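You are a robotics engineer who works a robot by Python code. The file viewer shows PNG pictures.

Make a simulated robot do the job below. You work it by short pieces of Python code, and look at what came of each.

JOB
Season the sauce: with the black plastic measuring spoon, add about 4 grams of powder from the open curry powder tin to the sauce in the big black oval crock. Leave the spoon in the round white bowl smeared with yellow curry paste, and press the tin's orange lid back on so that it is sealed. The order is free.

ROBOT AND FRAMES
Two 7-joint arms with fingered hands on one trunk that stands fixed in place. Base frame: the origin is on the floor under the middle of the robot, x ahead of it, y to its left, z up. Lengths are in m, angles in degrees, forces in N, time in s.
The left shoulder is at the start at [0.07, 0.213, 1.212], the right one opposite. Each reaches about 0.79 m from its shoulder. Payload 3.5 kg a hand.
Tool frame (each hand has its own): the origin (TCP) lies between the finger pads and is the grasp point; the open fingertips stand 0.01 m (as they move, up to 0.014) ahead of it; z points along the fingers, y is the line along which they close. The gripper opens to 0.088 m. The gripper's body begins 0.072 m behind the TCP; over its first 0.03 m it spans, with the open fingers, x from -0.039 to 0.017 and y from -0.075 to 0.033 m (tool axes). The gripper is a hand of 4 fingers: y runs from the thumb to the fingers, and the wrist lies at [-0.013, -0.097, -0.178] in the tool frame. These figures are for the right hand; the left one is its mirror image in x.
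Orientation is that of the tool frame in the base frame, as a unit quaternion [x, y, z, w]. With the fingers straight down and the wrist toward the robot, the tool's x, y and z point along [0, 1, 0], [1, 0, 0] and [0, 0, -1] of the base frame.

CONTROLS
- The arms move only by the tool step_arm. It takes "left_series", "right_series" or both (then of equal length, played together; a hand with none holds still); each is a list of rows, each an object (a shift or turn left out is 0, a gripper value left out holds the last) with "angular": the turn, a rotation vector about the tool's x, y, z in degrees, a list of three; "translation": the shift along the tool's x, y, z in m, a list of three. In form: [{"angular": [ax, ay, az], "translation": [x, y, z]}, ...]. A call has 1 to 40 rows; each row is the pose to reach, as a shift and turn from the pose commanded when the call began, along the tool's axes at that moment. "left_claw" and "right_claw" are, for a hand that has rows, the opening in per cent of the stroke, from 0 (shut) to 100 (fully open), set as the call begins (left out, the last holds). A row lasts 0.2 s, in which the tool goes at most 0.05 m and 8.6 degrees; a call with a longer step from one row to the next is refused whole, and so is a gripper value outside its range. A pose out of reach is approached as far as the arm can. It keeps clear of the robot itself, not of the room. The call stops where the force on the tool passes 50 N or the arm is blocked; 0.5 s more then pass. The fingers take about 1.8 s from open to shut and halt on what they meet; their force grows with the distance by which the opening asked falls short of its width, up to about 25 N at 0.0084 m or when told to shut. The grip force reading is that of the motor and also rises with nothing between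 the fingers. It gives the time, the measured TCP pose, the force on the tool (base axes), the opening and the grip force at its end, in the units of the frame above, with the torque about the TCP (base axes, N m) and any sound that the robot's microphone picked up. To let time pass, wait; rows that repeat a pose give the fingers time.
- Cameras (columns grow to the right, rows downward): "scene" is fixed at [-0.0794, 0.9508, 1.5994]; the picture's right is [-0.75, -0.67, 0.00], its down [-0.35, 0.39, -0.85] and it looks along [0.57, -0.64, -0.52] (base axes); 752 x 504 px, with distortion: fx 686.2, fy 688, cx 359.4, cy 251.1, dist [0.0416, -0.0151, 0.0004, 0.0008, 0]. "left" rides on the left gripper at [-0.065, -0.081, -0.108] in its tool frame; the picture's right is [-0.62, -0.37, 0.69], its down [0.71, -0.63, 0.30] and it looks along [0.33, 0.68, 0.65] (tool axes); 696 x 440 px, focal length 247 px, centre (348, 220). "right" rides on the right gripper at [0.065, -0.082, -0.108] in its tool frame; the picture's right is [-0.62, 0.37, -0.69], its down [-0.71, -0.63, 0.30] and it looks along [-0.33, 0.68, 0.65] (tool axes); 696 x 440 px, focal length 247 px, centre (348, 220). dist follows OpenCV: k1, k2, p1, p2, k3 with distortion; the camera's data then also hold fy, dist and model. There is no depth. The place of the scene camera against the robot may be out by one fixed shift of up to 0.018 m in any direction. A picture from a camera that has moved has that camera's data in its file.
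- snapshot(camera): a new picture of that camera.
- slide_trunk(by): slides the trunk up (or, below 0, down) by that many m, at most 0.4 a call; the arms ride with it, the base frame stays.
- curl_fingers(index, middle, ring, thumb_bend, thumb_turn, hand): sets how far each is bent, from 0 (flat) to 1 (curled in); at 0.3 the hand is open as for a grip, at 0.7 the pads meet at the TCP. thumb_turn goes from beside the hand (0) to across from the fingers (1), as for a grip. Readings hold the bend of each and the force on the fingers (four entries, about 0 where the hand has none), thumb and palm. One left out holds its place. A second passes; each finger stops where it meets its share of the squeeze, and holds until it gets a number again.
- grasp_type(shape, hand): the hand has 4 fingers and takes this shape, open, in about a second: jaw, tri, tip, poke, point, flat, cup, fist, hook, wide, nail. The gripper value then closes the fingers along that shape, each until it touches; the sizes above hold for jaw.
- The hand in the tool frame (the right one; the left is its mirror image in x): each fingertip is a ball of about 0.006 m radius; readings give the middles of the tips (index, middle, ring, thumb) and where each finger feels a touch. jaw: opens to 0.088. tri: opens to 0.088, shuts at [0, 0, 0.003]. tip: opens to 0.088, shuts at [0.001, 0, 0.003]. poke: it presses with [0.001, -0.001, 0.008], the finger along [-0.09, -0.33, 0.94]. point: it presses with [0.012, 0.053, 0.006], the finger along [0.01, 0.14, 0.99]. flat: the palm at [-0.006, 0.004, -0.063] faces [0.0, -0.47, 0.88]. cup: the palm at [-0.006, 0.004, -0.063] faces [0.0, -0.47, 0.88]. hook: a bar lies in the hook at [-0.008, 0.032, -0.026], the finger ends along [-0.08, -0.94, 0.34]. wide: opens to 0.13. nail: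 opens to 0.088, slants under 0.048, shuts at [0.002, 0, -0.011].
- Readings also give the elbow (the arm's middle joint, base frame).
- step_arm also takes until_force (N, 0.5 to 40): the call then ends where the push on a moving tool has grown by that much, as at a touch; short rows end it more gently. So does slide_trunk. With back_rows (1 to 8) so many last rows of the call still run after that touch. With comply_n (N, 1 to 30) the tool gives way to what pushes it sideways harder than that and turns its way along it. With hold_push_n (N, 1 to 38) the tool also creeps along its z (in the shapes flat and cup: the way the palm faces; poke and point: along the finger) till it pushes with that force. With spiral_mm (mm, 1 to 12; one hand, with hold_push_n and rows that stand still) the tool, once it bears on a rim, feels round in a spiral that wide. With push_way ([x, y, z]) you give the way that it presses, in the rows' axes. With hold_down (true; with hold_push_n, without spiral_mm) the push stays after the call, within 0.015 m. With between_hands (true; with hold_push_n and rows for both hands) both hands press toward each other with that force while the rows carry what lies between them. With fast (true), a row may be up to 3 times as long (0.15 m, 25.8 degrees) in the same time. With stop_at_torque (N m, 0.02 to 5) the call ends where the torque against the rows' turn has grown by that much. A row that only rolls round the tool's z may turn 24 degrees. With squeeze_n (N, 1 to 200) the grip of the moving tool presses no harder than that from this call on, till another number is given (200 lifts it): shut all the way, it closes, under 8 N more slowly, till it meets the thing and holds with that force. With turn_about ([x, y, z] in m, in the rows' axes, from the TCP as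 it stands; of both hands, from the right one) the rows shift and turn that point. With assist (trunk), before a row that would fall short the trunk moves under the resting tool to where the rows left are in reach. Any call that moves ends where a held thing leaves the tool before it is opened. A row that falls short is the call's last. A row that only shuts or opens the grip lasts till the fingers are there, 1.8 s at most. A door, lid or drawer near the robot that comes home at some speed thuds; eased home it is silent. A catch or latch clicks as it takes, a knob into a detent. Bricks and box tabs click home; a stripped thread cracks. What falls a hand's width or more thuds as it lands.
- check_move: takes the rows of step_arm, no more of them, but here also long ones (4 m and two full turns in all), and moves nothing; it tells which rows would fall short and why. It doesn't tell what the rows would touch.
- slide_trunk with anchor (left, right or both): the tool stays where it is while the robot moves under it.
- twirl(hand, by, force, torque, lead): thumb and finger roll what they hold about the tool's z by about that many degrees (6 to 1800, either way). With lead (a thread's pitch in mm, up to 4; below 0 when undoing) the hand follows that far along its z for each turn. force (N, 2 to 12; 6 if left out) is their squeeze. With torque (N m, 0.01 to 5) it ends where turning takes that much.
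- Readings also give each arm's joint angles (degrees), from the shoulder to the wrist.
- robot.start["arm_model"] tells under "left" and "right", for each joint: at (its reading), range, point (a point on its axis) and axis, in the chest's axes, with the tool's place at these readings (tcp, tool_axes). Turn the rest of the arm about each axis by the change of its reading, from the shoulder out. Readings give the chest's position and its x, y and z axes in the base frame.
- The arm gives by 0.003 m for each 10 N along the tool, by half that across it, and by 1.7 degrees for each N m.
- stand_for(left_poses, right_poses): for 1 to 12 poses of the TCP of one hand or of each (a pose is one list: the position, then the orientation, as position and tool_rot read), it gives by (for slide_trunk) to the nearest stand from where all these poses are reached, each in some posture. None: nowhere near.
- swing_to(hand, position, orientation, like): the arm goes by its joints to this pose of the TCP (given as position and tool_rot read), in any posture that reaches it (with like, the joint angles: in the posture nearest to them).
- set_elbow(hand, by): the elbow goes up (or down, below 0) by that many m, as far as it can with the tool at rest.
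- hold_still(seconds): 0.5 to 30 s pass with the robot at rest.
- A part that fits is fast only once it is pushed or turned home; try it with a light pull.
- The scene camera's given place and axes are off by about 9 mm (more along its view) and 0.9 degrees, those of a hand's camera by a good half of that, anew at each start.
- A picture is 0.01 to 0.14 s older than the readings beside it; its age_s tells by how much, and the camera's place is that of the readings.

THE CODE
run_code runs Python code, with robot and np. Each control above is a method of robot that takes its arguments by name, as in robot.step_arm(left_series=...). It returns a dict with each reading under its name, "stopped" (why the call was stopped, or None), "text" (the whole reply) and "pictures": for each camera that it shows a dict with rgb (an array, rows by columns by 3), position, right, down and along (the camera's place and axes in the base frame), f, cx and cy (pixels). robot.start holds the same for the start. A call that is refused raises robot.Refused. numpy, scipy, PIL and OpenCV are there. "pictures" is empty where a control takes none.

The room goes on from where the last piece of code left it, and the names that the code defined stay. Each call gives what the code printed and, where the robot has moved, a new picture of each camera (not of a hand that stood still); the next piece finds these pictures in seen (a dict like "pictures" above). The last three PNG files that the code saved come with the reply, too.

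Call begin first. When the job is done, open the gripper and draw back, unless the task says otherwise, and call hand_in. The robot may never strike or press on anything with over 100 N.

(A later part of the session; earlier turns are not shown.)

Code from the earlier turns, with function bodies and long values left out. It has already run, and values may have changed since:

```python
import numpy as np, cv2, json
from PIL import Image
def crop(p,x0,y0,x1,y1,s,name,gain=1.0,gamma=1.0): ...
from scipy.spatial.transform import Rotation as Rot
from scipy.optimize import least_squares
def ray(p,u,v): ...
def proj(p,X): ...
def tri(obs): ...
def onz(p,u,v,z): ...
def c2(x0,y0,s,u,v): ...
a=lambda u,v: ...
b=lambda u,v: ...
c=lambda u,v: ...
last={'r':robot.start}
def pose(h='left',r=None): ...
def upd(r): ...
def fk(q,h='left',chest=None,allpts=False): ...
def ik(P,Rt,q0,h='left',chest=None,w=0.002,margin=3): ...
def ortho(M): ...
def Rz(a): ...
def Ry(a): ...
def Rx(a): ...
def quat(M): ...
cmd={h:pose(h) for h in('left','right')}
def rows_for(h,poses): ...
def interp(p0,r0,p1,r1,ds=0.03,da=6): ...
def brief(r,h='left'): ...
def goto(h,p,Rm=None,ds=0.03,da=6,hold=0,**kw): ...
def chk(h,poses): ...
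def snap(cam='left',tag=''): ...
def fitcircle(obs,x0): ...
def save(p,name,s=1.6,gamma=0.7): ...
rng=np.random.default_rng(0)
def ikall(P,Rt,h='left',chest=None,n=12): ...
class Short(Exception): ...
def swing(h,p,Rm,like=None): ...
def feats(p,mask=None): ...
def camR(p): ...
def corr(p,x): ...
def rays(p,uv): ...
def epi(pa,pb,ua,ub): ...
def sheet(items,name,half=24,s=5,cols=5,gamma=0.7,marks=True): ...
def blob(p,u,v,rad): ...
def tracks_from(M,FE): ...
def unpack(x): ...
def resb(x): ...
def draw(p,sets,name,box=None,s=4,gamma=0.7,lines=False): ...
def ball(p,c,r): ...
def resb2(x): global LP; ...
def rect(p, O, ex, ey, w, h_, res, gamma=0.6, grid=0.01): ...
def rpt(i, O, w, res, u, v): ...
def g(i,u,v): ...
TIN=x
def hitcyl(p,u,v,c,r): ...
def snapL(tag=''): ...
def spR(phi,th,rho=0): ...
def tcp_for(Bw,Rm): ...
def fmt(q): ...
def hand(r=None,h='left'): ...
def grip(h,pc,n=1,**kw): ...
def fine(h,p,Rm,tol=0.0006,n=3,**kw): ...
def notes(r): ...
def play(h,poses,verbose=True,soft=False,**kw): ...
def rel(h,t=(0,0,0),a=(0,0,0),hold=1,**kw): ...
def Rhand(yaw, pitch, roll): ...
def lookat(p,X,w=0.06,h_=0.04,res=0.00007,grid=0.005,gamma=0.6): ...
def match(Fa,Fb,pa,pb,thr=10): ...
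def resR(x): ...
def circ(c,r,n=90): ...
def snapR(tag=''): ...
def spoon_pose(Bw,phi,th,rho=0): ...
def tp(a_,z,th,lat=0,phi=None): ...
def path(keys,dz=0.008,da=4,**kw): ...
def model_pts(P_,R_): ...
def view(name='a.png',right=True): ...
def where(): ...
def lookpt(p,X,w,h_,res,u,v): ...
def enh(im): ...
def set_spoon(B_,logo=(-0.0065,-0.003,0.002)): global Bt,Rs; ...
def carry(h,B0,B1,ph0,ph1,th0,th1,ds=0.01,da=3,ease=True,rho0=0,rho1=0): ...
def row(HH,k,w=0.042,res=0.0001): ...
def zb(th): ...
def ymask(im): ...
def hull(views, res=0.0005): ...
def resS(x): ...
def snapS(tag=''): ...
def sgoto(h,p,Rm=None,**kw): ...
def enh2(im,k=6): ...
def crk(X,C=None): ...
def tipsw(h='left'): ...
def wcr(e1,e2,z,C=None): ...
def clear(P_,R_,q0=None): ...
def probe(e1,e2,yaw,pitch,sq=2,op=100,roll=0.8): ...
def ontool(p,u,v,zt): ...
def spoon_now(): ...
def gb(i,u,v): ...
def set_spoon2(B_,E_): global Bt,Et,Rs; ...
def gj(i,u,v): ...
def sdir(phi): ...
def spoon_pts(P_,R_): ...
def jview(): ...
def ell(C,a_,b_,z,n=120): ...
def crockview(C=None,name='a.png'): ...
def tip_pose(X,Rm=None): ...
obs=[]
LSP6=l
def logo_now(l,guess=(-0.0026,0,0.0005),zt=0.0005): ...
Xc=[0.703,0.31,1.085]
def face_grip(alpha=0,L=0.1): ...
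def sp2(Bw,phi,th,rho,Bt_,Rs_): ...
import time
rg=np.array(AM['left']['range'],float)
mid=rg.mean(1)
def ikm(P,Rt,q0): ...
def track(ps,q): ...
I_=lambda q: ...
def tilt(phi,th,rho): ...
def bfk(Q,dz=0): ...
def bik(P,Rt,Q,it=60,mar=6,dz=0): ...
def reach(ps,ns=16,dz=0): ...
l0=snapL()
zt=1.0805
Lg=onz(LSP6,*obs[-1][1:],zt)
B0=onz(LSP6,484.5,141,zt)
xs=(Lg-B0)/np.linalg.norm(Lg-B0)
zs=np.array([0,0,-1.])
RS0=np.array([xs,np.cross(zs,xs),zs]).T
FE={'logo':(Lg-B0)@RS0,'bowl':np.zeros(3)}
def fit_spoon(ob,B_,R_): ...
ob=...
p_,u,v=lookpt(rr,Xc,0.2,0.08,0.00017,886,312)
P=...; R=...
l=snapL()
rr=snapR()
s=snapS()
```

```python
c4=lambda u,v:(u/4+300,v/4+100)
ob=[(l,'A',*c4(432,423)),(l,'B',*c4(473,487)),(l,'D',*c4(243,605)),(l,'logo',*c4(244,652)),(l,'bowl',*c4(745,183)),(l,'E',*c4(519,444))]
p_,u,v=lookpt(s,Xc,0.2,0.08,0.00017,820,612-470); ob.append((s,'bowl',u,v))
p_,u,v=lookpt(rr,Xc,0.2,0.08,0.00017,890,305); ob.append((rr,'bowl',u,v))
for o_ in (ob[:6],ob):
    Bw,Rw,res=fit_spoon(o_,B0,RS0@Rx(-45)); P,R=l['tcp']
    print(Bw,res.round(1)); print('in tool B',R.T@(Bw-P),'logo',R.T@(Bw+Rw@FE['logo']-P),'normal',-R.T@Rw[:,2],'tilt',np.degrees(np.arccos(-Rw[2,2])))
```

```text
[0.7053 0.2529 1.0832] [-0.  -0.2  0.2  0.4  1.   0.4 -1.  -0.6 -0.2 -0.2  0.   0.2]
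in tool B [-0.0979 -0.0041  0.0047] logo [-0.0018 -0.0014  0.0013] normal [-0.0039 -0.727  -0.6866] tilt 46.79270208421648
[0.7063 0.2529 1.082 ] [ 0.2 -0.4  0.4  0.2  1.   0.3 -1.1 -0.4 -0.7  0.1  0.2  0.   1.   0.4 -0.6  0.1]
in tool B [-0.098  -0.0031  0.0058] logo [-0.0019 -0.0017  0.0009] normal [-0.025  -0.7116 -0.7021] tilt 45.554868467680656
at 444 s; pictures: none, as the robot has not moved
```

```python
grip('left',0,n=1,squeeze_n=6)
ims=[]
for i in range(3):
    r=upd(robot.hold_still(seconds=0.5)); hand()
    l=snapL(); ims.append(draw(l,[],None,(320,100,540,320),2.3,gamma=0.55))
Image.fromarray(np.hstack(ims)).save('c.png')
rr=snapR(); s=snapS()
Image.fromarray(np.vstack([lookat(p_,Xc,w=0.2,h_=0.08,res=0.00017,grid=0.01) for p_ in (rr,s)])).save('a.png')
draw(l,[],'b.png',(300,100,560,330),4,gamma=0.55);
```

```text
{'width': 0.0017, 'grasp_force': 6.3, 'shape': 'tri', 'bend': [0.7, 0.7, 0.95, 0.69, 1.0], 'finger forces': [1.0, 1.1, 0.0, 0.0, 2.1, 0.0], 'fingertips': [[-0.007, 0.0069, 0.0033], [0.0073, 0.0061, 0.0032], [0.021, -0.0056, -0.0472], [-0.0001, -0.0064, 0.0019]], 'touch': [[-0.0067, 0.0012, 0.0027], [0.007, 0.0008, 0.0034], None, [0.0001, -0.0017, 0.0025]]}
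None []
{'width': 0.0022, 'grasp_force': 5.6, 'shape': 'tri', 'bend': [0.7, 0.7, 0.99, 0.68, 1.0], 'finger forces': [2.3, 2.5, 0.0, 0.0, 4.7, 0.0], 'fingertips': [[-0.0077, 0.0042, 0.0027], [0.0074, 0.0041, 0.0032], [0.0196, -0.0053, -0.0514], [-0.0001, -0.0064, 0.0019]], 'touch': [[-0.0072, 0.0017, 0.003], [0.0073, 0.0016, 0.0016], None, [0.0002, -0.0016, 0.002]]}
{'width': 0.0013, 'grasp_force': 5.5, 'shape': 'tri', 'bend': [0.7, 0.7, 1.0, 0.69, 1.0], 'finger forces': [2.2, 2.1, 0.0, 0.0, 4.5, 0.0], 'fingertips': [[-0.0077, 0.0042, 0.0027], [0.0074, 0.0041, 0.0032], [0.0207, -0.0053, -0.0524], [-0.0001, -0.0064, 0.0019]], 'touch': [[-0.0074, 0.0013, 0.0026], [0.0069, 0.0009, 0.0018], None, [-0.0006, -0.0017, 0.0029]]}
{'width': 0.0014, 'grasp_force': 6.0, 'shape': 'tri', 'bend': [0.7, 0.7, 1.0, 0.69, 1.0], 'finger forces': [2.3, 2.1, 0.0, 0.1, 4.4, 0.0], 'fingertips': [[-0.0077, 0.0042, 0.0027], [0.0074, 0.0041, 0.0032], [0.0221, -0.0051, -0.0548], [-0.0001, -0.0064, 0.0019]], 'touch': [[-0.0065, 0.0007, 0.0031], [0.0068, 0.0016, 0.002], None, [-0.0005, -0.0016, 0.0028]]}
at 446 s; pictures: scene, left, c.png, a.png, b.png
```

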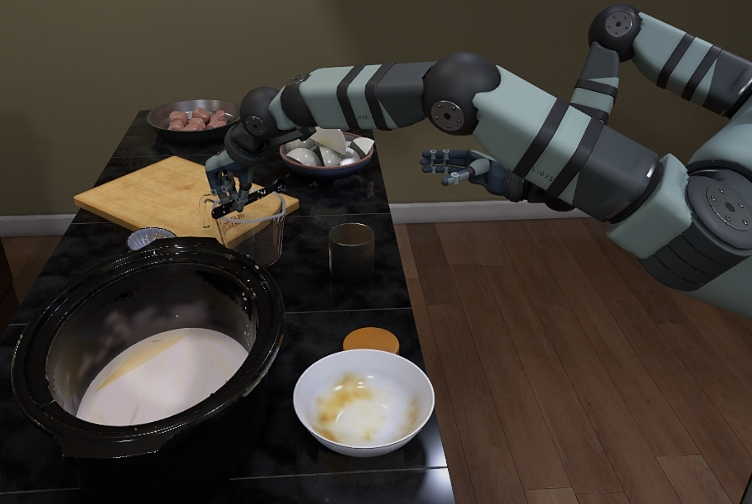

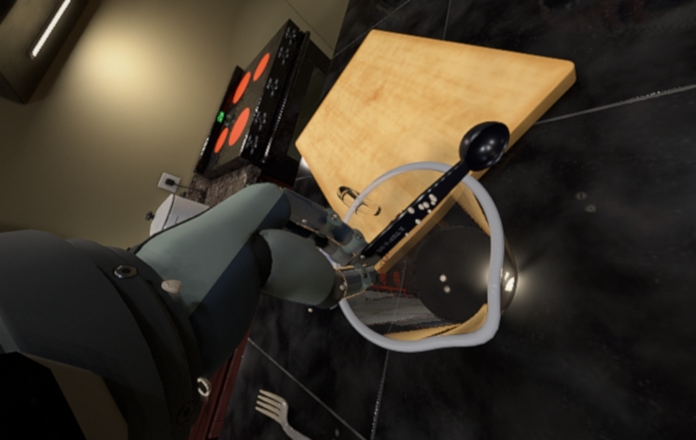

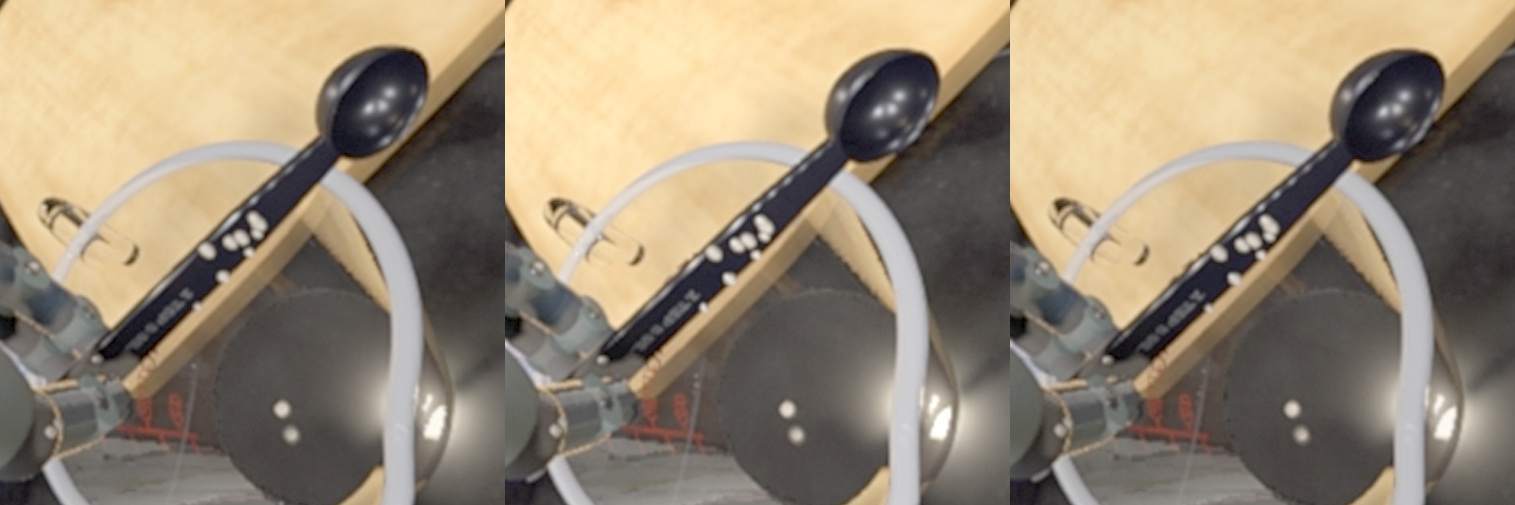

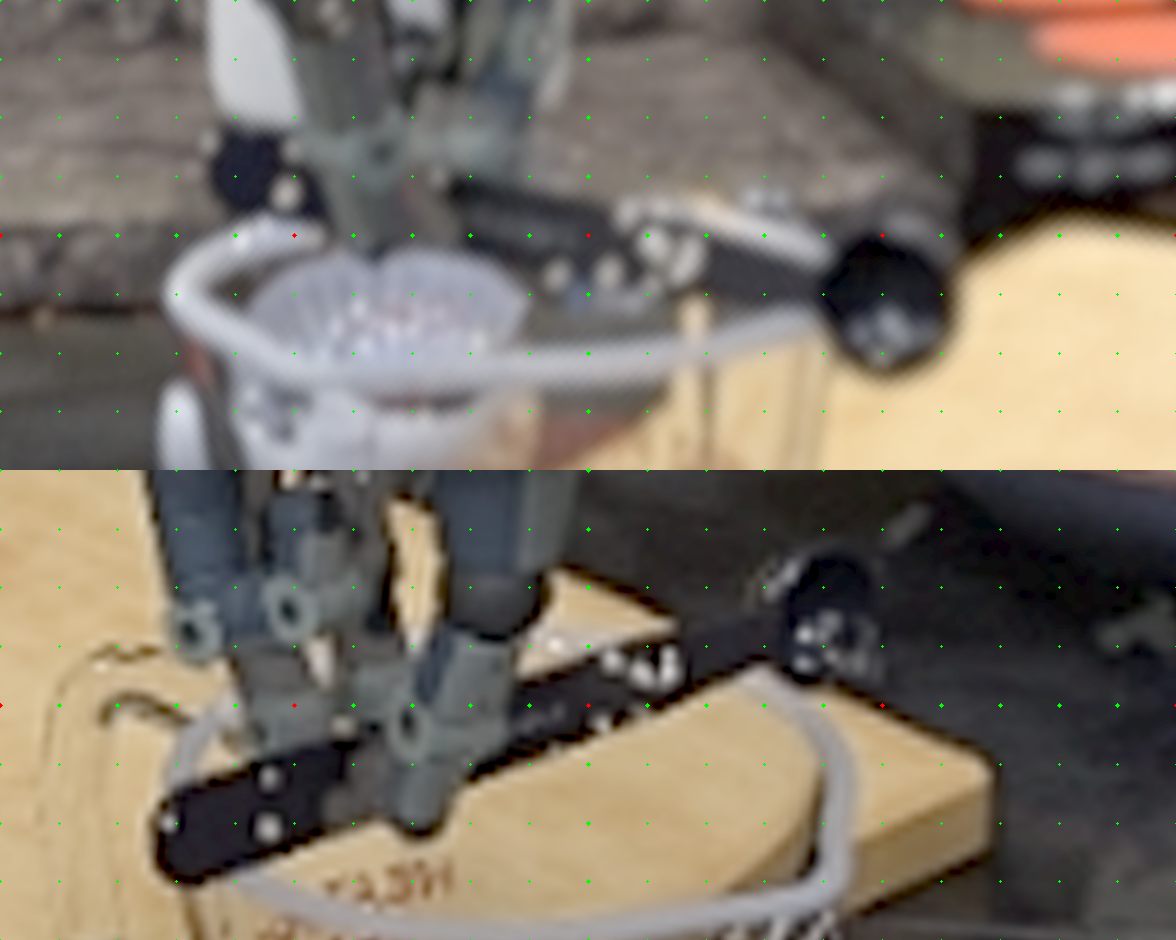

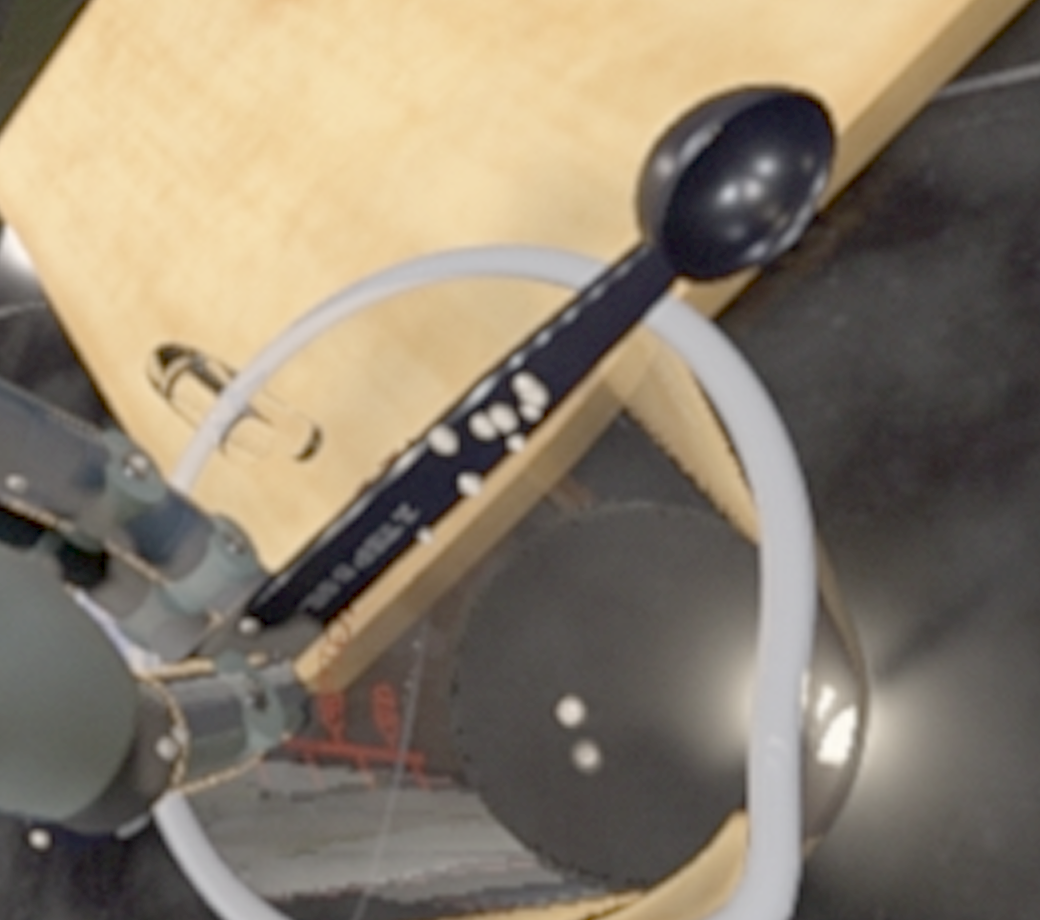

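```python
ob=[(l,'A',*c4(442,439)),(l,'B',*c4(468,485)),(l,'D',*c4(249,625)),(l,'bowl',*c4(749,185)),(l,'E',*c4(516,444))]
p_,u,v=lookpt(rr,Xc,0.2,0.08,0.00017,886,308); ob.append((rr,'bowl',u,v))
Bw,Rw,res=fit_spoon(ob,B0,RS0@Rx(-85)); P,R=l['tcp']
print(Bw,res.round(1)); print('in tool B',R.T@(Bw-P),'logo',R.T@(Bw+Rw@FE['logo']-P),'normal',-R.T@Rw[:,2],'tilt',np.degrees(np.arccos(-Rw[2,2])))
Bt_,Rs_=face_grip(1,0.098); Bt,Rs=Bt_,Rs_; print(Bt)
def ck(ps):
    r=robot.check_move(left_series=rows_for('left',ps)); return r['text'].split('\nleft fingertips')[0]
cmd['left']=cmd['left']
P0,Rn=cmd['left']
T=[TIN[0],TIN[1]]
def seq(phi1,phi2,phi3,Bp=(0.48,0.60)):
    ps=[(P0+[-0.02,0,0.12],Rn)]
    ps+=[sp2([0.56,0.27,1.22],ph,0,rho,Bt,Rs) for ph,rho in ((-50,-90),(-15,-75),(phi1-15,-45),(phi1,-20),(phi1,0))]
    ps+=[sp2([*T,z],phi1,th,0,Bt,Rs) for z,th in((1.15,0),(1.12,35),(1.1,65),(1.003,65),(1.02,35),(1.07,0),(1.19,0))]
    ps+=[sp2([T[0]+(Bp[0]-T[0])*t,T[1]+(Bp[1]-T[1])*t,1.19],phi1+(phi2-phi1)*t,0,0,Bt,Rs) for t in (0.33,0.66,1)]
    ps+=[sp2([*Bp,1.19],phi2+(phi3-phi2)*t,0,-120*t,Bt,Rs) for t in np.linspace(0,1,7)[1:]]
    return ps
for a_ in ((30,60,0),(30,75,15),(20,60,15)):
    print(a_,ck(seq(*a_)))
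```

```text
[0.705  0.253  1.0823] [ 0.4 -0.4  0.6 -0.1 -0.2  0.1 -0.3  0.6 -0.1 -0.5 -1.  -0.1]
in tool B [-0.0978 -0.0044  0.0055] logo [-0.0018 -0.0037 -0.001 ] normal [-0.0012 -0.9932 -0.1165] tilt 83.46843630200941
[-0.098   0.      0.0042]
(30, 60, 0) left hand would fall short: row 17, 18, 19, 20, 21, 22 (row 17: joint 3, 5 at its end (1 is at the shoulder); short by 0.013 m and 20.0 degrees; another posture of the arm reaches the last pose; with assist the robot looks for a place from which the rows are in reach)
(30, 75, 15) left hand would fall short: row 17, 18, 19, 20, 21, 22 (row 17: joint 3, 5 at its end (1 is at the shoulder); short by 0.008 m and 14.0 degrees; another posture of the arm reaches the last pose; with assist the robot looks for a place from which the rows are in reach)
(20, 60, 15) left hand would fall short: row 17, 18, 19, 20, 21, 22 (row 17: joint 3, 5 at its end (1 is at the shoulder); short by 0.01 m and 20.0 degrees; another posture of the arm reaches the last pose; with assist the robot looks for a place from which the rows are in reach)
at 446 s; pictures: scene
```

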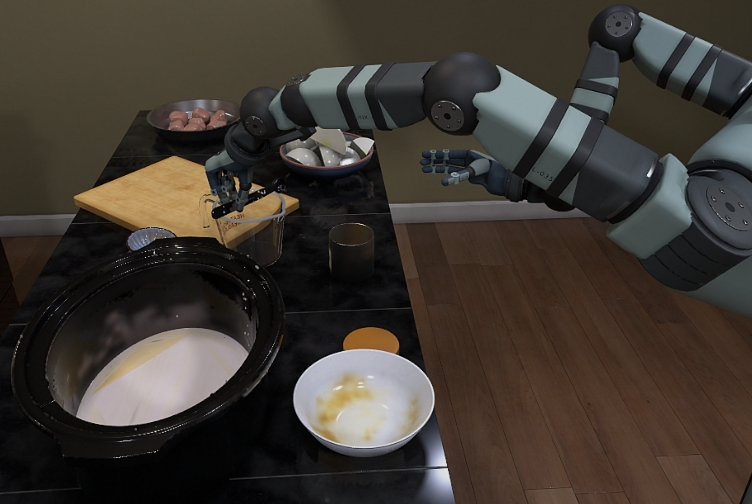

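```python
def seq2(phi1,phi2,phi3,Bp=(0.48,0.60),zp=1.19):
    ps=[(P0+[-0.02,0,0.12],Rn)]
    ps+=[sp2([0.56,0.27,1.22],ph,0,rho,Bt,Rs) for ph,rho in ((-50,-90),(-15,-75),(phi1-15,-45),(phi1,-20),(phi1,0))]
    ps+=[sp2([*T,z],phi1,th,0,Bt,Rs) for z,th in((1.15,0),(1.12,35),(1.1,65),(1.003,65),(1.02,35),(1.07,0),(1.19,0))]
    ps+=[sp2([T[0]+(Bp[0]-T[0])*t,T[1]+(Bp[1]-T[1])*t,zp],phi1+(phi2-phi1)*t,0,0,Bt,Rs) for t in (0.33,0.66,1)]
    ps+=[sp2([*Bp,zp],phi2+(phi3-phi2)*t,125*t,0,Bt,Rs) for t in np.linspace(0,1,7)[1:]]
    return ps
for a_ in ((30,75,105),(30,90,90),(30,90,105),(30,105,105),(30,100,120),(40,90,120)):
    print(a_,ck(seq2(*a_)))
```

```text
(30, 75, 105) left hand would fall short: row 17, 18 (row 17: joint 3, 5 at its end (1 is at the shoulder); short by 0.033 m and 288.0 degrees; another posture of the arm reaches the last pose; with assist the robot looks for a place from which the rows are in reach)
(30, 90, 90) left hand would fall short: row 17, 18, 19, 20, 21, 22 (row 17: joint 1, 7 at its end (1 is at the shoulder); short by 0.008 m and 68.0 degrees; another posture of the arm reaches the last pose; with assist the robot looks for a place from which the rows are in reach)
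(30, 90, 105) left hand would fall short: row 17, 18, 19, 20, 21, 22 (row 17: joint 7 at its end (1 is at the shoulder); short by 0.007 m and 65.0 degrees; another posture of the arm reaches the last pose; with assist the robot looks for a place from which the rows are in reach)
(30, 105, 105) left hand would fall short: row 16, 17, 18, 19, 20, 21, 22 (row 16: joint 1, 7 at its end (1 is at the shoulder); short by 0.017 m and 46.0 degrees; another posture of the arm reaches the last pose; with assist the robot looks for a place from which the rows are in reach)
(30, 100, 120) left hand would fall short: row 16, 17, 18, 19, 20, 21, 22 (row 16: joint 1, 7 at its end (1 is at the shoulder); short by 0.02 m and 52.0 degrees; another posture of the arm reaches the last pose; with assist the robot looks for a place from which the rows are in reach)
(40, 90, 120) left hand would fall short: row 17, 22 (row 17: joint 5, 7 at its end (1 is at the shoulder); short by 0.001 m and 8.0 degrees; another posture of the arm reaches the last pose; with assist the robot looks for a place from which the rows are in reach)
at 446 s; pictures: scene
```

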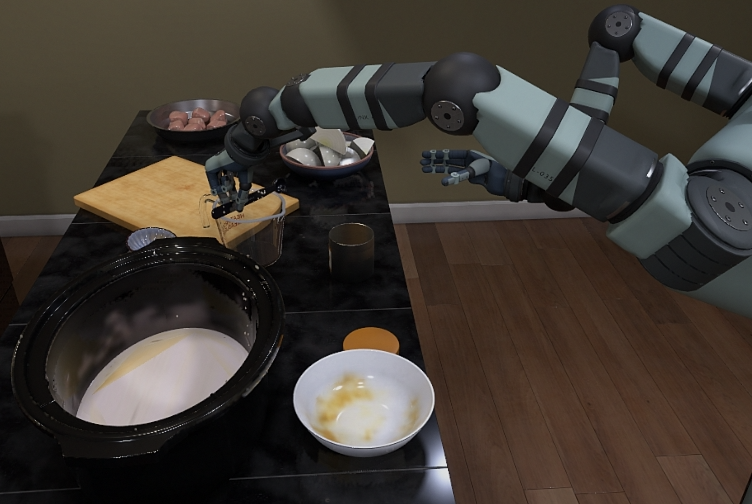

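```python
def swivel(pt):
    S=pt[:,1];E=pt[:,3];W=pt[:,5];a=W-S;a/=np.linalg.norm(a,axis=1)[:,None]
    up=np.array([0,0,1.])-a*a[:,2:3];up/=np.linalg.norm(up,axis=1)[:,None];lf=np.cross(up,a)
    return np.arctan2(((E-S)*lf).sum(1),((E-S)*up).sum(1))
def sik(P,Rt,SW,Q,it=40,dz=0):
    Q=Q.copy()
    for k in range(it):
        p,r,ax,pt=bfk(Q,dz);sw=swivel(pt)
        e=np.c_[P-p,0.25*Rot.from_matrix(Rt@r.transpose(0,2,1)).as_rotvec(),0.2*((SW-sw+np.pi)%(2*np.pi)-np.pi)]
        J=np.concatenate([np.cross(ax,p[:,None]-pt),0.25*ax],2).transpose(0,2,1)
        js=np.zeros((len(Q),1,7))
        for i in range(5):
            pt2=pt.copy();pt2[:,i+1:]+=1e-4*np.cross(ax[:,i:i+1],pt[:,i+1:]-pt[:,i:i+1]);js[:,0,i]=0.2*((swivel(pt2)-sw+np.pi)%(2*np.pi)-np.pi)/1e-4
        J=np.concatenate([J,js],1)
        dq=np.degrees(np.einsum('nji,nj->ni',J,np.linalg.solve(J@J.transpose(0,2,1)+2e-5*np.eye(7),e[...,None])[...,0]))
        dq*=np.minimum(1,25/np.maximum(np.abs(dq).max(1),1e-9))[:,None];Q=Q+dq;Q[:,3]=np.clip(Q[:,3],3,175)
    Q=(Q-mid+180)%360-180+mid
    return Q,np.linalg.norm(e,axis=1)
SWS=np.arange(-30,181,15)
def smap(ps,ns=6,dz=0):
    n=len(ps);m=len(SWS)
    P=np.repeat([p for p,_ in ps],m*ns,0);Rt=np.repeat([r for _,r in ps],m*ns,0);SW=np.tile(np.repeat(np.radians(SWS),ns),n)
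    Q=rng.uniform([60,0,-60,40,-70,-90,-170],[160,80,60,120,70,90,170],(len(P),7))
    Q,e=sik(P,Rt,SW,Q,dz=dz);M=np.minimum(Q-rg[:,0],rg[:,1]-Q);mm=np.where(e<0.002,M.min(1),-999).reshape(n,m,ns)
    b=mm.argmax(2);Qb=np.take_along_axis(Q.reshape(n,m,ns,7),b[...,None,None],2)[:,:,0];mb=mm.max(2)
    return Qb,mb
def show(ps,labels,dz=0):
    Qb,mb=smap(ps,dz=dz);print(' '*16,' '.join(f'{s_:7d}' for s_ in SWS))
    for lb,q_,m_ in zip(labels,Qb,mb):
        print(f'{str(lb):16s}',' '.join('      x' if m<-900 else f'{int(m):4d}j{np.argmin(np.minimum(q-rg[:,0],rg[:,1]-q))+1}{"+" if q[5]>0 else "-"}' for q,m in zip(q_,m_)))
    return Qb,mb
t0=time.time()
L_=[(ph,z,th) for ph in (15,30,45) for z,th in((1.16,0),(1.1,45),(1.003,62),(1.03,27),(1.07,0))]
show([sp2([*T,z],ph,th,0,Bt,Rs) for ph,z,th in L_],L_)
Bp=(0.48,0.60,1.19)
L_=[(ph,0,0) for ph in (45,60,75,90,105)]+[(60,0,-20),(60,0,-40),(45,0,-40),(45,0,-60),(30,0,-60),(30,0,-80),(15,0,-100),(0,0,-120)]+[(ph,th,0) for ph in (90,105,120) for th in (30,60,90,120)]
show([sp2(Bp,*a_,Bt,Rs) for a_ in L_],L_)
print(time.time()-t0, np.degrees(swivel(bfk(np.array([last['r']['left_joint angles']]))[3])))
```

```text
-30     -15       0      15      30      45      60      75      90     105     120     135     150     165     180
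(15, 1.16, 0)     -26j5-  -13j5-    3j5-   14j1-    6j1-    0j1-   -2j1-    6j1-   25j5-   -1j3-  -22j3-  -31j3-  -37j5-  -49j5-  -59j5+
(15, 1.1, 45)     -36j6-  -25j6-  -13j6-   -8j5-  -12j5-  -13j5-   30j7-  -40j5-  -12j5-  -45j5-  -11j6-  -23j6-       x  -45j6-  -55j6-
(15, 1.003, 62)        x  -24j6-  -12j6-   -1j6-    8j6-   16j6-   21j6-   -3j7-    8j7-       x  -10j6-       x  -33j6-       x  -57j6-
(15, 1.03, 27)    -34j5-  -23j5-  -10j5-    7j5-   32j1-   27j1-   34j1-   28j5-    3j5-  -13j5-  -26j5-  -36j5-  -46j5-  -55j5+  -60j6+
(15, 1.07, 0)     -20j5-   -5j5-   10j5-   26j1-   19j1-   14j1-   13j1-   31j4-   15j3-  -18j3-  -32j3-  -23j3-  -35j5-  -47j5+  -49j6+
(30, 1.16, 0)     -17j5-   -1j5-   15j1-    6j1-    0j1-   -5j1-   -7j1-   -3j1-   19j4-  -10j3-  -28j3-  -27j3-  -31j5-  -44j5-  -56j5+
(30, 1.1, 45)     -44j5-  -34j5-  -23j5-   -9j5-    0j7-   12j7-   18j1-   34j1-   23j5-    0j5-  -16j5-  -28j5-  -39j5-  -48j5-  -57j5+
(30, 1.003, 62)        x  -33j6-  -19j6-  -23j5-  -20j5-   -1j5-   11j7-   44j6-   -4j5-  -22j5-  -32j5-  -40j5-  -51j5+       x  -58j6-
(30, 1.03, 27)    -25j5-  -11j5-    4j5-   22j5-   24j1-   20j1-   22j1-   32j4-   26j3-  -10j3-  -26j3-  -27j3-  -33j5-  -45j5+  -52j6+
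(30, 1.07, 0)     -14j5-    0j5-   17j5-   19j4-   16j1-   11j1-    8j1-   18j4-  -52j1-  -26j3-  -28j3-  -19j3-  -27j5+  -41j5+  -54j5+
(45, 1.16, 0)      -6j5+    9j5-    9j1-    2j1-   -1j1-   -4j1-   -3j1-    9j1-   11j4-   -4j3-  -23j3+  -31j3+  -33j5+  -32j6+  -60j5+
(45, 1.1, 45)     -33j5-  -20j5-   -6j5-    2j7-    8j7-    9j1-    8j1-   19j1-   33j4-    1j3-  -19j3-  -32j3-  -25j5-  -38j5-  -49j5+
(45, 1.003, 62)   -40j5+  -30j5-  -18j5-   -4j7-   -5j7-    4j7-   17j7-   31j7-   30j3-   -4j3-  -22j3-  -29j3-  -25j5-  -36j5-  -47j5+
(45, 1.03, 27)    -19j5-   -4j5-   12j5-   23j4-   20j1-   17j1-   18j1-   21j4-   22j4-  -15j3-  -30j3-  -25j3-  -23j5+  -37j5+  -50j5+
(45, 1.07, 0)     -10j5+    5j5+   11j4+   10j4+   10j4+    9j4+    9j4+   10j4+   10j4+  -17j3+  -32j3+  -24j3+  -25j6+  -21j6+  -31j3+
                     -30     -15       0      15      30      45      60      75      90     105     120     135     150     165     180
(45, 0, 0)        -33j6-       x  -36j5+  -25j5-   -8j5-  -18j1-  -35j1-  -23j1-  -23j5-  -36j5+       x       x       x  -59j6-  -58j6+
(60, 0, 0)        -26j5-  -14j5-    0j5-    1j1-  -12j1-  -27j1-  -42j1-  -57j1-  -46j1-    1j5-  -13j5-  -25j5-  -35j5+  -46j5+  -57j5+
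(75, 0, 0)        -12j5-    2j5-    9j1-   -3j1-  -16j1-  -29j1-  -42j1-  -58j1-  -43j1-   -4j1-   -2j5-  -16j5+  -29j5+  -41j5+  -35j6+
(90, 0, 0)          4j5+   18j1+    6j1-   -4j1-  -15j1-  -26j1-  -37j1-  -51j1-  -49j1-   11j5+   -3j5+  -17j5+  -30j5+  -25j6+  -18j6+
(105, 0, 0)         0j7+    6j7+    6j1+   -2j1+  -10j1+  -17j1+  -19j3+  -29j1+  -31j1+  -28j3+  -26j3+  -24j5+  -38j5+  -53j5+  -14j3+
(60, 0, -20)      -16j5-   -3j5-   11j1-   -1j1-  -13j1-  -21j1-  -26j1-  -24j1-  -12j1-  -22j5-  -33j5+  -43j5+  -53j5+  -49j6+  -78j5+
(60, 0, -40)      -11j5-    8j5-    9j1-    0j1-   -3j1-    0j1-  -14j5-  -26j5-  -35j5-  -45j5+       x       x  -49j6+  -42j6+       x
(45, 0, -40)      -28j5-  -15j5-   14j1-    0j1-    2j1-  -18j5-  -30j5-  -20j5-       x  -40j6-       x       x       x       x       x
(45, 0, -60)      -10j5-   19j1-   11j1-  -10j5-  -27j5-  -37j5+  -16j5-       x  -46j6-       x       x  -48j6+       x  -37j6+       x
(30, 0, -60)      -12j5-   20j1-   10j1-   -9j5-  -30j5-       x  -18j5-       x  -45j6-       x       x       x  -38j6+       x       x
(30, 0, -80)       24j2-   18j1-   11j5-   -8j5-  -21j5-  -25j6-  -41j5+  -55j6-       x  -49j6+       x  -35j6+       x       x  -38j6+
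(15, 0, -100)      19j2-   16j1-   13j1-    2j5-  -11j5-  -23j5+  -34j5+  -45j5+  -38j6+  -30j6+  -24j6+  -59j1+  -86j5+  -73j5+  -61j5+
(0, 0, -120)       17j2-   16j1-   10j1+    7j5+   -6j5+  -19j5+  -27j6+  -19j6+  -12j6+  -75j5+  -91j5+  -85j5+  -45j1+  -15j6+  -41j5+
(90, 30, 0)       -20j5+   -7j5-   -5j7-   -3j7-  -12j1-  -23j1-    2j3-  -46j1-   -6j3-    6j3-   -3j3-  -15j5-  -27j5+  -38j5+  -42j6+
(90, 60, 0)            x  -33j6-  -32j5+  -21j5-   -9j5-   -4j1-  -23j1-  -39j1-  -44j1-    5j5-  -12j5-  -25j1+       x  -35j5-       x
(90, 90, 0)         5j6-       x    8j5-       x       x   11j5-   14j5-   19j1-  -12j1-       x   14j5-       x       x    9j5-    8j5-
(90, 120, 0)        2j6+       x    5j6+    7j6+   -1j7-       x       x   -6j7-  -18j1-   12j3-   20j3-       x   19j4-    1j4+       x
(105, 30, 0)       -2j5+    3j7-   -2j7-   -6j7-  -13j1-  -23j1-  -32j1-  -40j1-  -16j3-    4j3-  -18j3+  -17j3+  -25j5+  -34j6+  -25j6+
(105, 60, 0)      -26j5+  -15j5+   -4j5-    4j1-   -7j1-  -19j1-  -32j1-  -45j1-  -60j1-  -36j1-   11j3-  -10j3-  -14j5+  -25j5+  -35j5+
(105, 90, 0)      -34j5-  -31j5-  -25j5+  -16j5+   -6j5-   -4j1-  -21j1-  -43j1-  -54j1-    2j7-   19j7-    0j3-   -8j5-  -18j5+  -28j5+
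(105, 120, 0)          x       x  -12j5+       x  -12j5+  -12j5+  -11j5+    4j3-  -11j5+    2j1-   -4j7-   12j3-   -9j5+  -12j5+  -12j5+
(120, 30, 0)       19j5+   15j7+    6j1-   -3j1-  -10j1-  -17j1-  -22j1-  -24j1+  -17j1+    9j5+  -22j3+  -29j3+  -27j5+  -41j5+  -24j3+
(120, 60, 0)       -8j5+    3j5+    9j1+   -1j1-  -12j1-  -22j1-  -33j1-  -44j1-  -59j1-   12j7-    9j3+   -6j3+   -8j5+  -20j5+  -31j6+
(120, 90, 0)      -27j5+  -16j5+   -6j5+    4j1+   -7j1-  -21j1-  -36j1-  -54j1-  -47j1-  -14j1-    2j7-   11j7-    8j5+   -3j5+  -13j5+
(120, 120, 0)     -25j6+  -29j5+  -19j5+  -10j5+    0j5+  -16j1-  -36j1-   34j2-   28j7-   16j7-    4j7-   -7j7-    1j7-    9j7-    2j5+
1.8162634372711182 [13.6966]
at 446 s; pictures: none, as the robot has not moved
```

```python
def bowl_px(l): return proj(l,l['tcp'][0]+l['tcp'][1]@Bt)[0]
LREF=l
r=goto('left',P0+[0,0,0.015],Rn,ds=0.004,hold=1); hand()
l1=snapL()
r=goto('left',P0+[-0.02,0,0.10],Rn,ds=0.012,hold=1); hand()
l2=snapL()
def sv(l,s=3,box=(320,90,560,310)):
    return draw(l,[(proj(l,spoon_pts(*l['tcp'])),(0,255,0))],None,box,s,gamma=0.55)
Image.fromarray(np.hstack([sv(x,2.2) for x in (LREF,l1,l2)])).save('a.png')
```

```text
t=447.2 stop=None p=[0.7038, 0.3507, 1.1016] F=[-0.6, -0.3, 0.3] w=0.0014 g=6.5 q=[124.2, 18.8, 7.2, 51.2, 9.5, -34.8, -22.2] chestz=1.2089 {}
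   err [ 0.     -0.0007  0.0011] 0.0
{'width': 0.0014, 'grasp_force': 6.5, 'shape': 'tri', 'bend': [0.7, 0.7, 1.0, 0.69, 1.0], 'finger forces': [2.2, 2.3, 0.1, 0.0, 4.5, 0.0], 'fingertips': [[-0.0077, 0.0042, 0.0027], [0.0074, 0.0041, 0.0032], [0.0221, -0.0051, -0.0548], [-0.0001, -0.0064, 0.0019]], 'touch': [[-0.0068, 0.0009, 0.0031], [0.0068, 0.0017, 0.0018], None, [-0.0002, -0.002, 0.0031]]}
t=449.2 stop=None p=[0.6845, 0.35, 1.1874] F=[0.2, 0.1, -1.1] w=0.0014 g=6.3 q=[134.0, 17.6, 4.9, 52.1, 11.7, -43.3, -22.6] chestz=1.2089 {}
   err [ 0.0007 -0.0014  0.0019] 0.0
{'width': 0.0014, 'grasp_force': 6.3, 'shape': 'tri', 'bend': [0.7, 0.7, 1.0, 0.69, 1.0], 'finger forces': [2.0, 2.5, 0.0, 0.1, 4.4, 0.0], 'fingertips': [[-0.0077, 0.0042, 0.0027], [0.0074, 0.0041, 0.0032], [0.0213, -0.0039, -0.0564], [0.0013, -0.0077, 0.0016]], 'touch': [[-0.0063, 0.0015, 0.0029], [0.0068, 0.0005, 0.0016], None, [0.001, -0.0023, 0.0023]]}
at 449 s; pictures: scene, left, a.png
```

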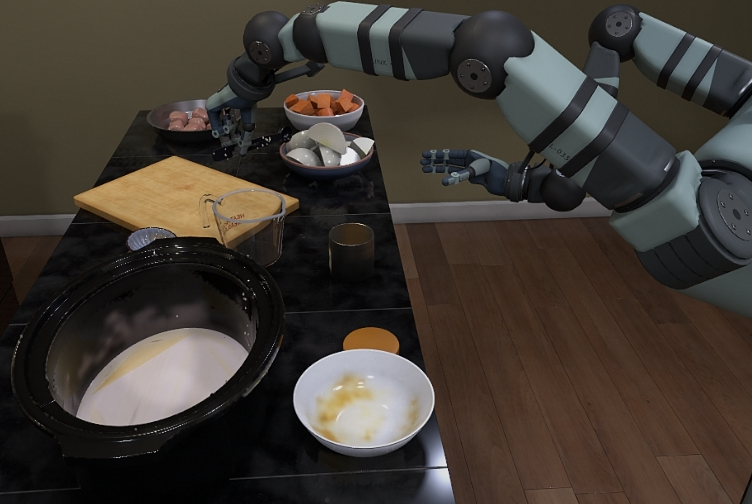

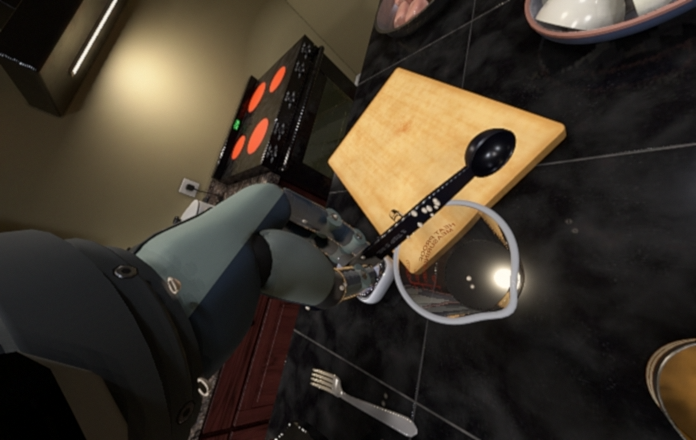

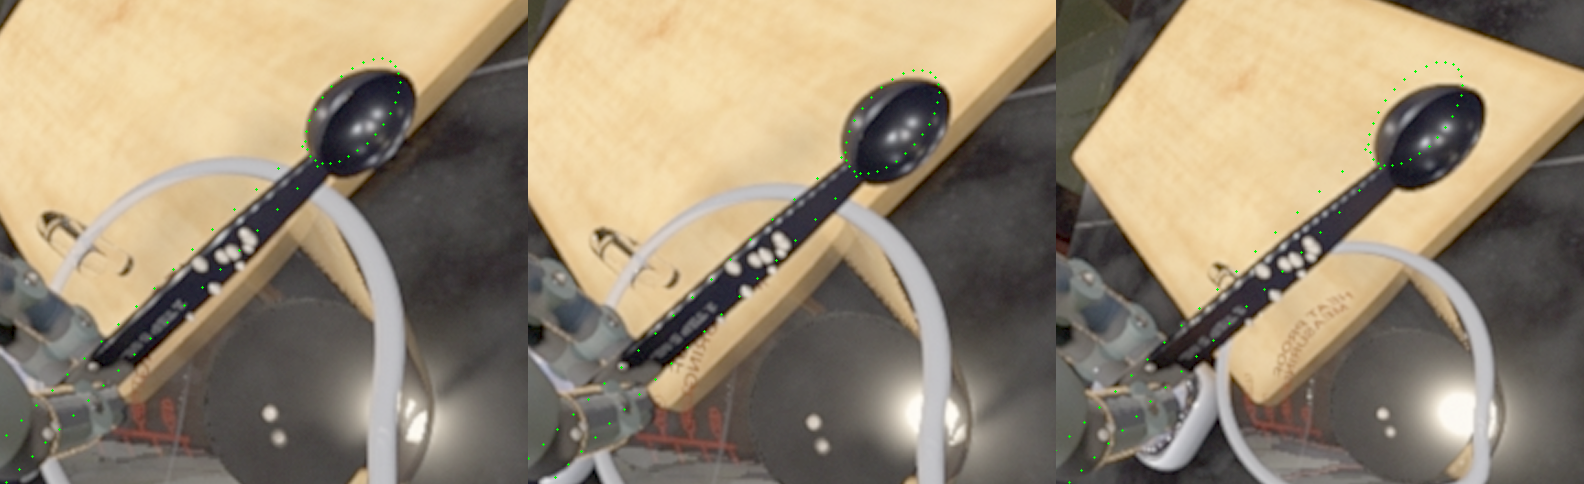

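```python
def kpath(keys,ds=0.015,da=5):
    out=[]
    for k0,k1 in zip(keys[:-1],keys[1:]):
        k0=np.array(k0,float);k1=np.array(k1,float)
        f=lambda t:(lambda k:spoon_pose(k[:3],*k[3:]))(k0+(k1-k0)*t)
        a,b=f(0),f(1)
        n=int(np.ceil(max(np.linalg.norm(k1[:3]-k0[:3])/ds,np.linalg.norm(a[0]-b[0])/ds/1.3,np.degrees(Rot.from_matrix(a[1].T@b[1]).magnitude())/da,1)))
        out+=[f(i/n) for i in range(1,n+1)]
    return out
def skey():
    P_,R_=cmd['left'];Rm=R_@Rs;s_=-Rm[:,0];ph=np.degrees(np.arctan2(s_[1],s_[0]));th=np.degrees(np.arcsin(-s_[2]))
    Rr=spR(ph,th).T@Rm;return [*(P_+R_@Bt),ph,th,np.degrees(np.arctan2(Rr[2,1],Rr[1,1]))]
def sw_now(): return np.degrees(swivel(bfk(np.array([last['r']['left_joint angles']]))[3]))[0].round(1)
k0=skey(); print(np.round(k0,3))
keys=[k0,[0.63,0.28,1.19,-50,0,-88],[0.61,0.31,1.19,-10,0,-70],[0.60,0.33,1.19,20,0,-35],[0.60,0.33,1.19,33,0,0]]
ps=kpath(keys,da=5.5); print(len(ps)); print(ck(ps[:40]))
```

```text
[  0.689   0.254   1.182 -86.919   0.834 -90.158]
31
every row is in reach
at 449 s; pictures: scene
```

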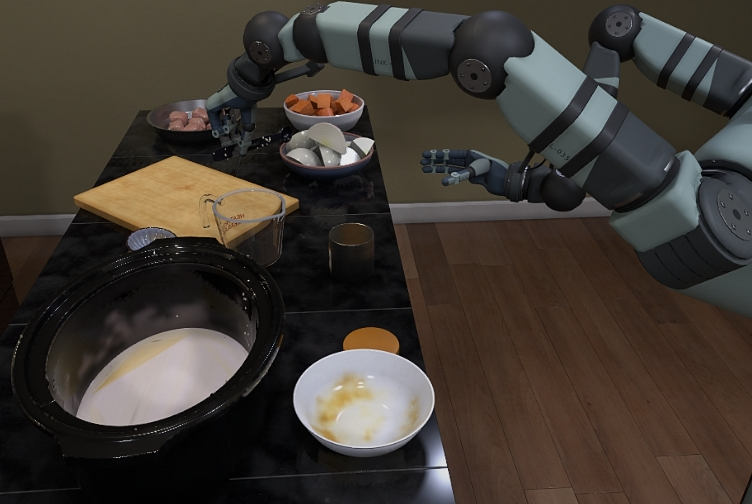

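```python
r=play('left',ps[:16]); hand(); l1=snapL(); print(sw_now())
ok=last['r']['left_finger forces'][4]>2
if ok:
    r=play('left',ps[16:]+[ps[-1]]); hand(); print(sw_now())
l2=snapL(); rr=snapR()
Image.fromarray(np.hstack([sv(x,3) for x in (l1,l2)])).save('a.png')
save(rr,'b.png',1.6)
```

```text
t=452.8 stop=None p=[0.5107, 0.3264, 1.1926] F=[0.3, -0.3, 0.1] w=0.0016 g=5.5 q=[151.5, 12.8, 10.8, 78.0, 63.2, -56.4, 27.5] chestz=1.2091 {}
   err [-0.0009  0.0018  0.0003] 0.31
{'width': 0.0016, 'grasp_force': 5.5, 'shape': 'tri', 'bend': [0.7, 0.7, 1.0, 0.69, 1.0], 'finger forces': [2.2, 2.3, 0.1, 0.0, 4.4, 0.0], 'fingertips': [[-0.0077, 0.0042, 0.0027], [0.0078, 0.005, 0.0041], [0.0213, -0.0039, -0.0564], [0.0013, -0.0077, 0.0016]], 'touch': [[-0.0073, 0.0006, 0.0024], [0.0081, 0.0016, 0.0019], None, [0.001, -0.0016, 0.0025]]}
8.3
t=457.1 stop=None p=[0.5158, 0.2779, 1.1927] F=[0.4, -0.2, -0.3] w=0.0016 g=6.2 q=[150.4, 75.1, 44.5, 103.9, 45.1, -36.9, 82.0] chestz=1.2102 {}
   err [-0.0006 -0.0008  0.0027] 0.29
{'width': 0.0016, 'grasp_force': 6.2, 'shape': 'tri', 'bend': [0.7, 0.71, 1.0, 0.69, 1.0], 'finger forces': [2.1, 2.1, 0.1, 0.0, 4.3, 0.0], 'fingertips': [[-0.0077, 0.0042, 0.0027], [0.0078, 0.005, 0.0041], [0.0213, -0.0039, -0.0564], [0.0013, -0.0077, 0.0016]], 'touch': [[-0.0062, 0.0013, 0.0029], [0.0075, 0.0008, 0.0018], None, [0.0008, -0.0016, 0.0029]]}
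81.4
at 457 s; pictures: scene, left, a.png, b.png
```

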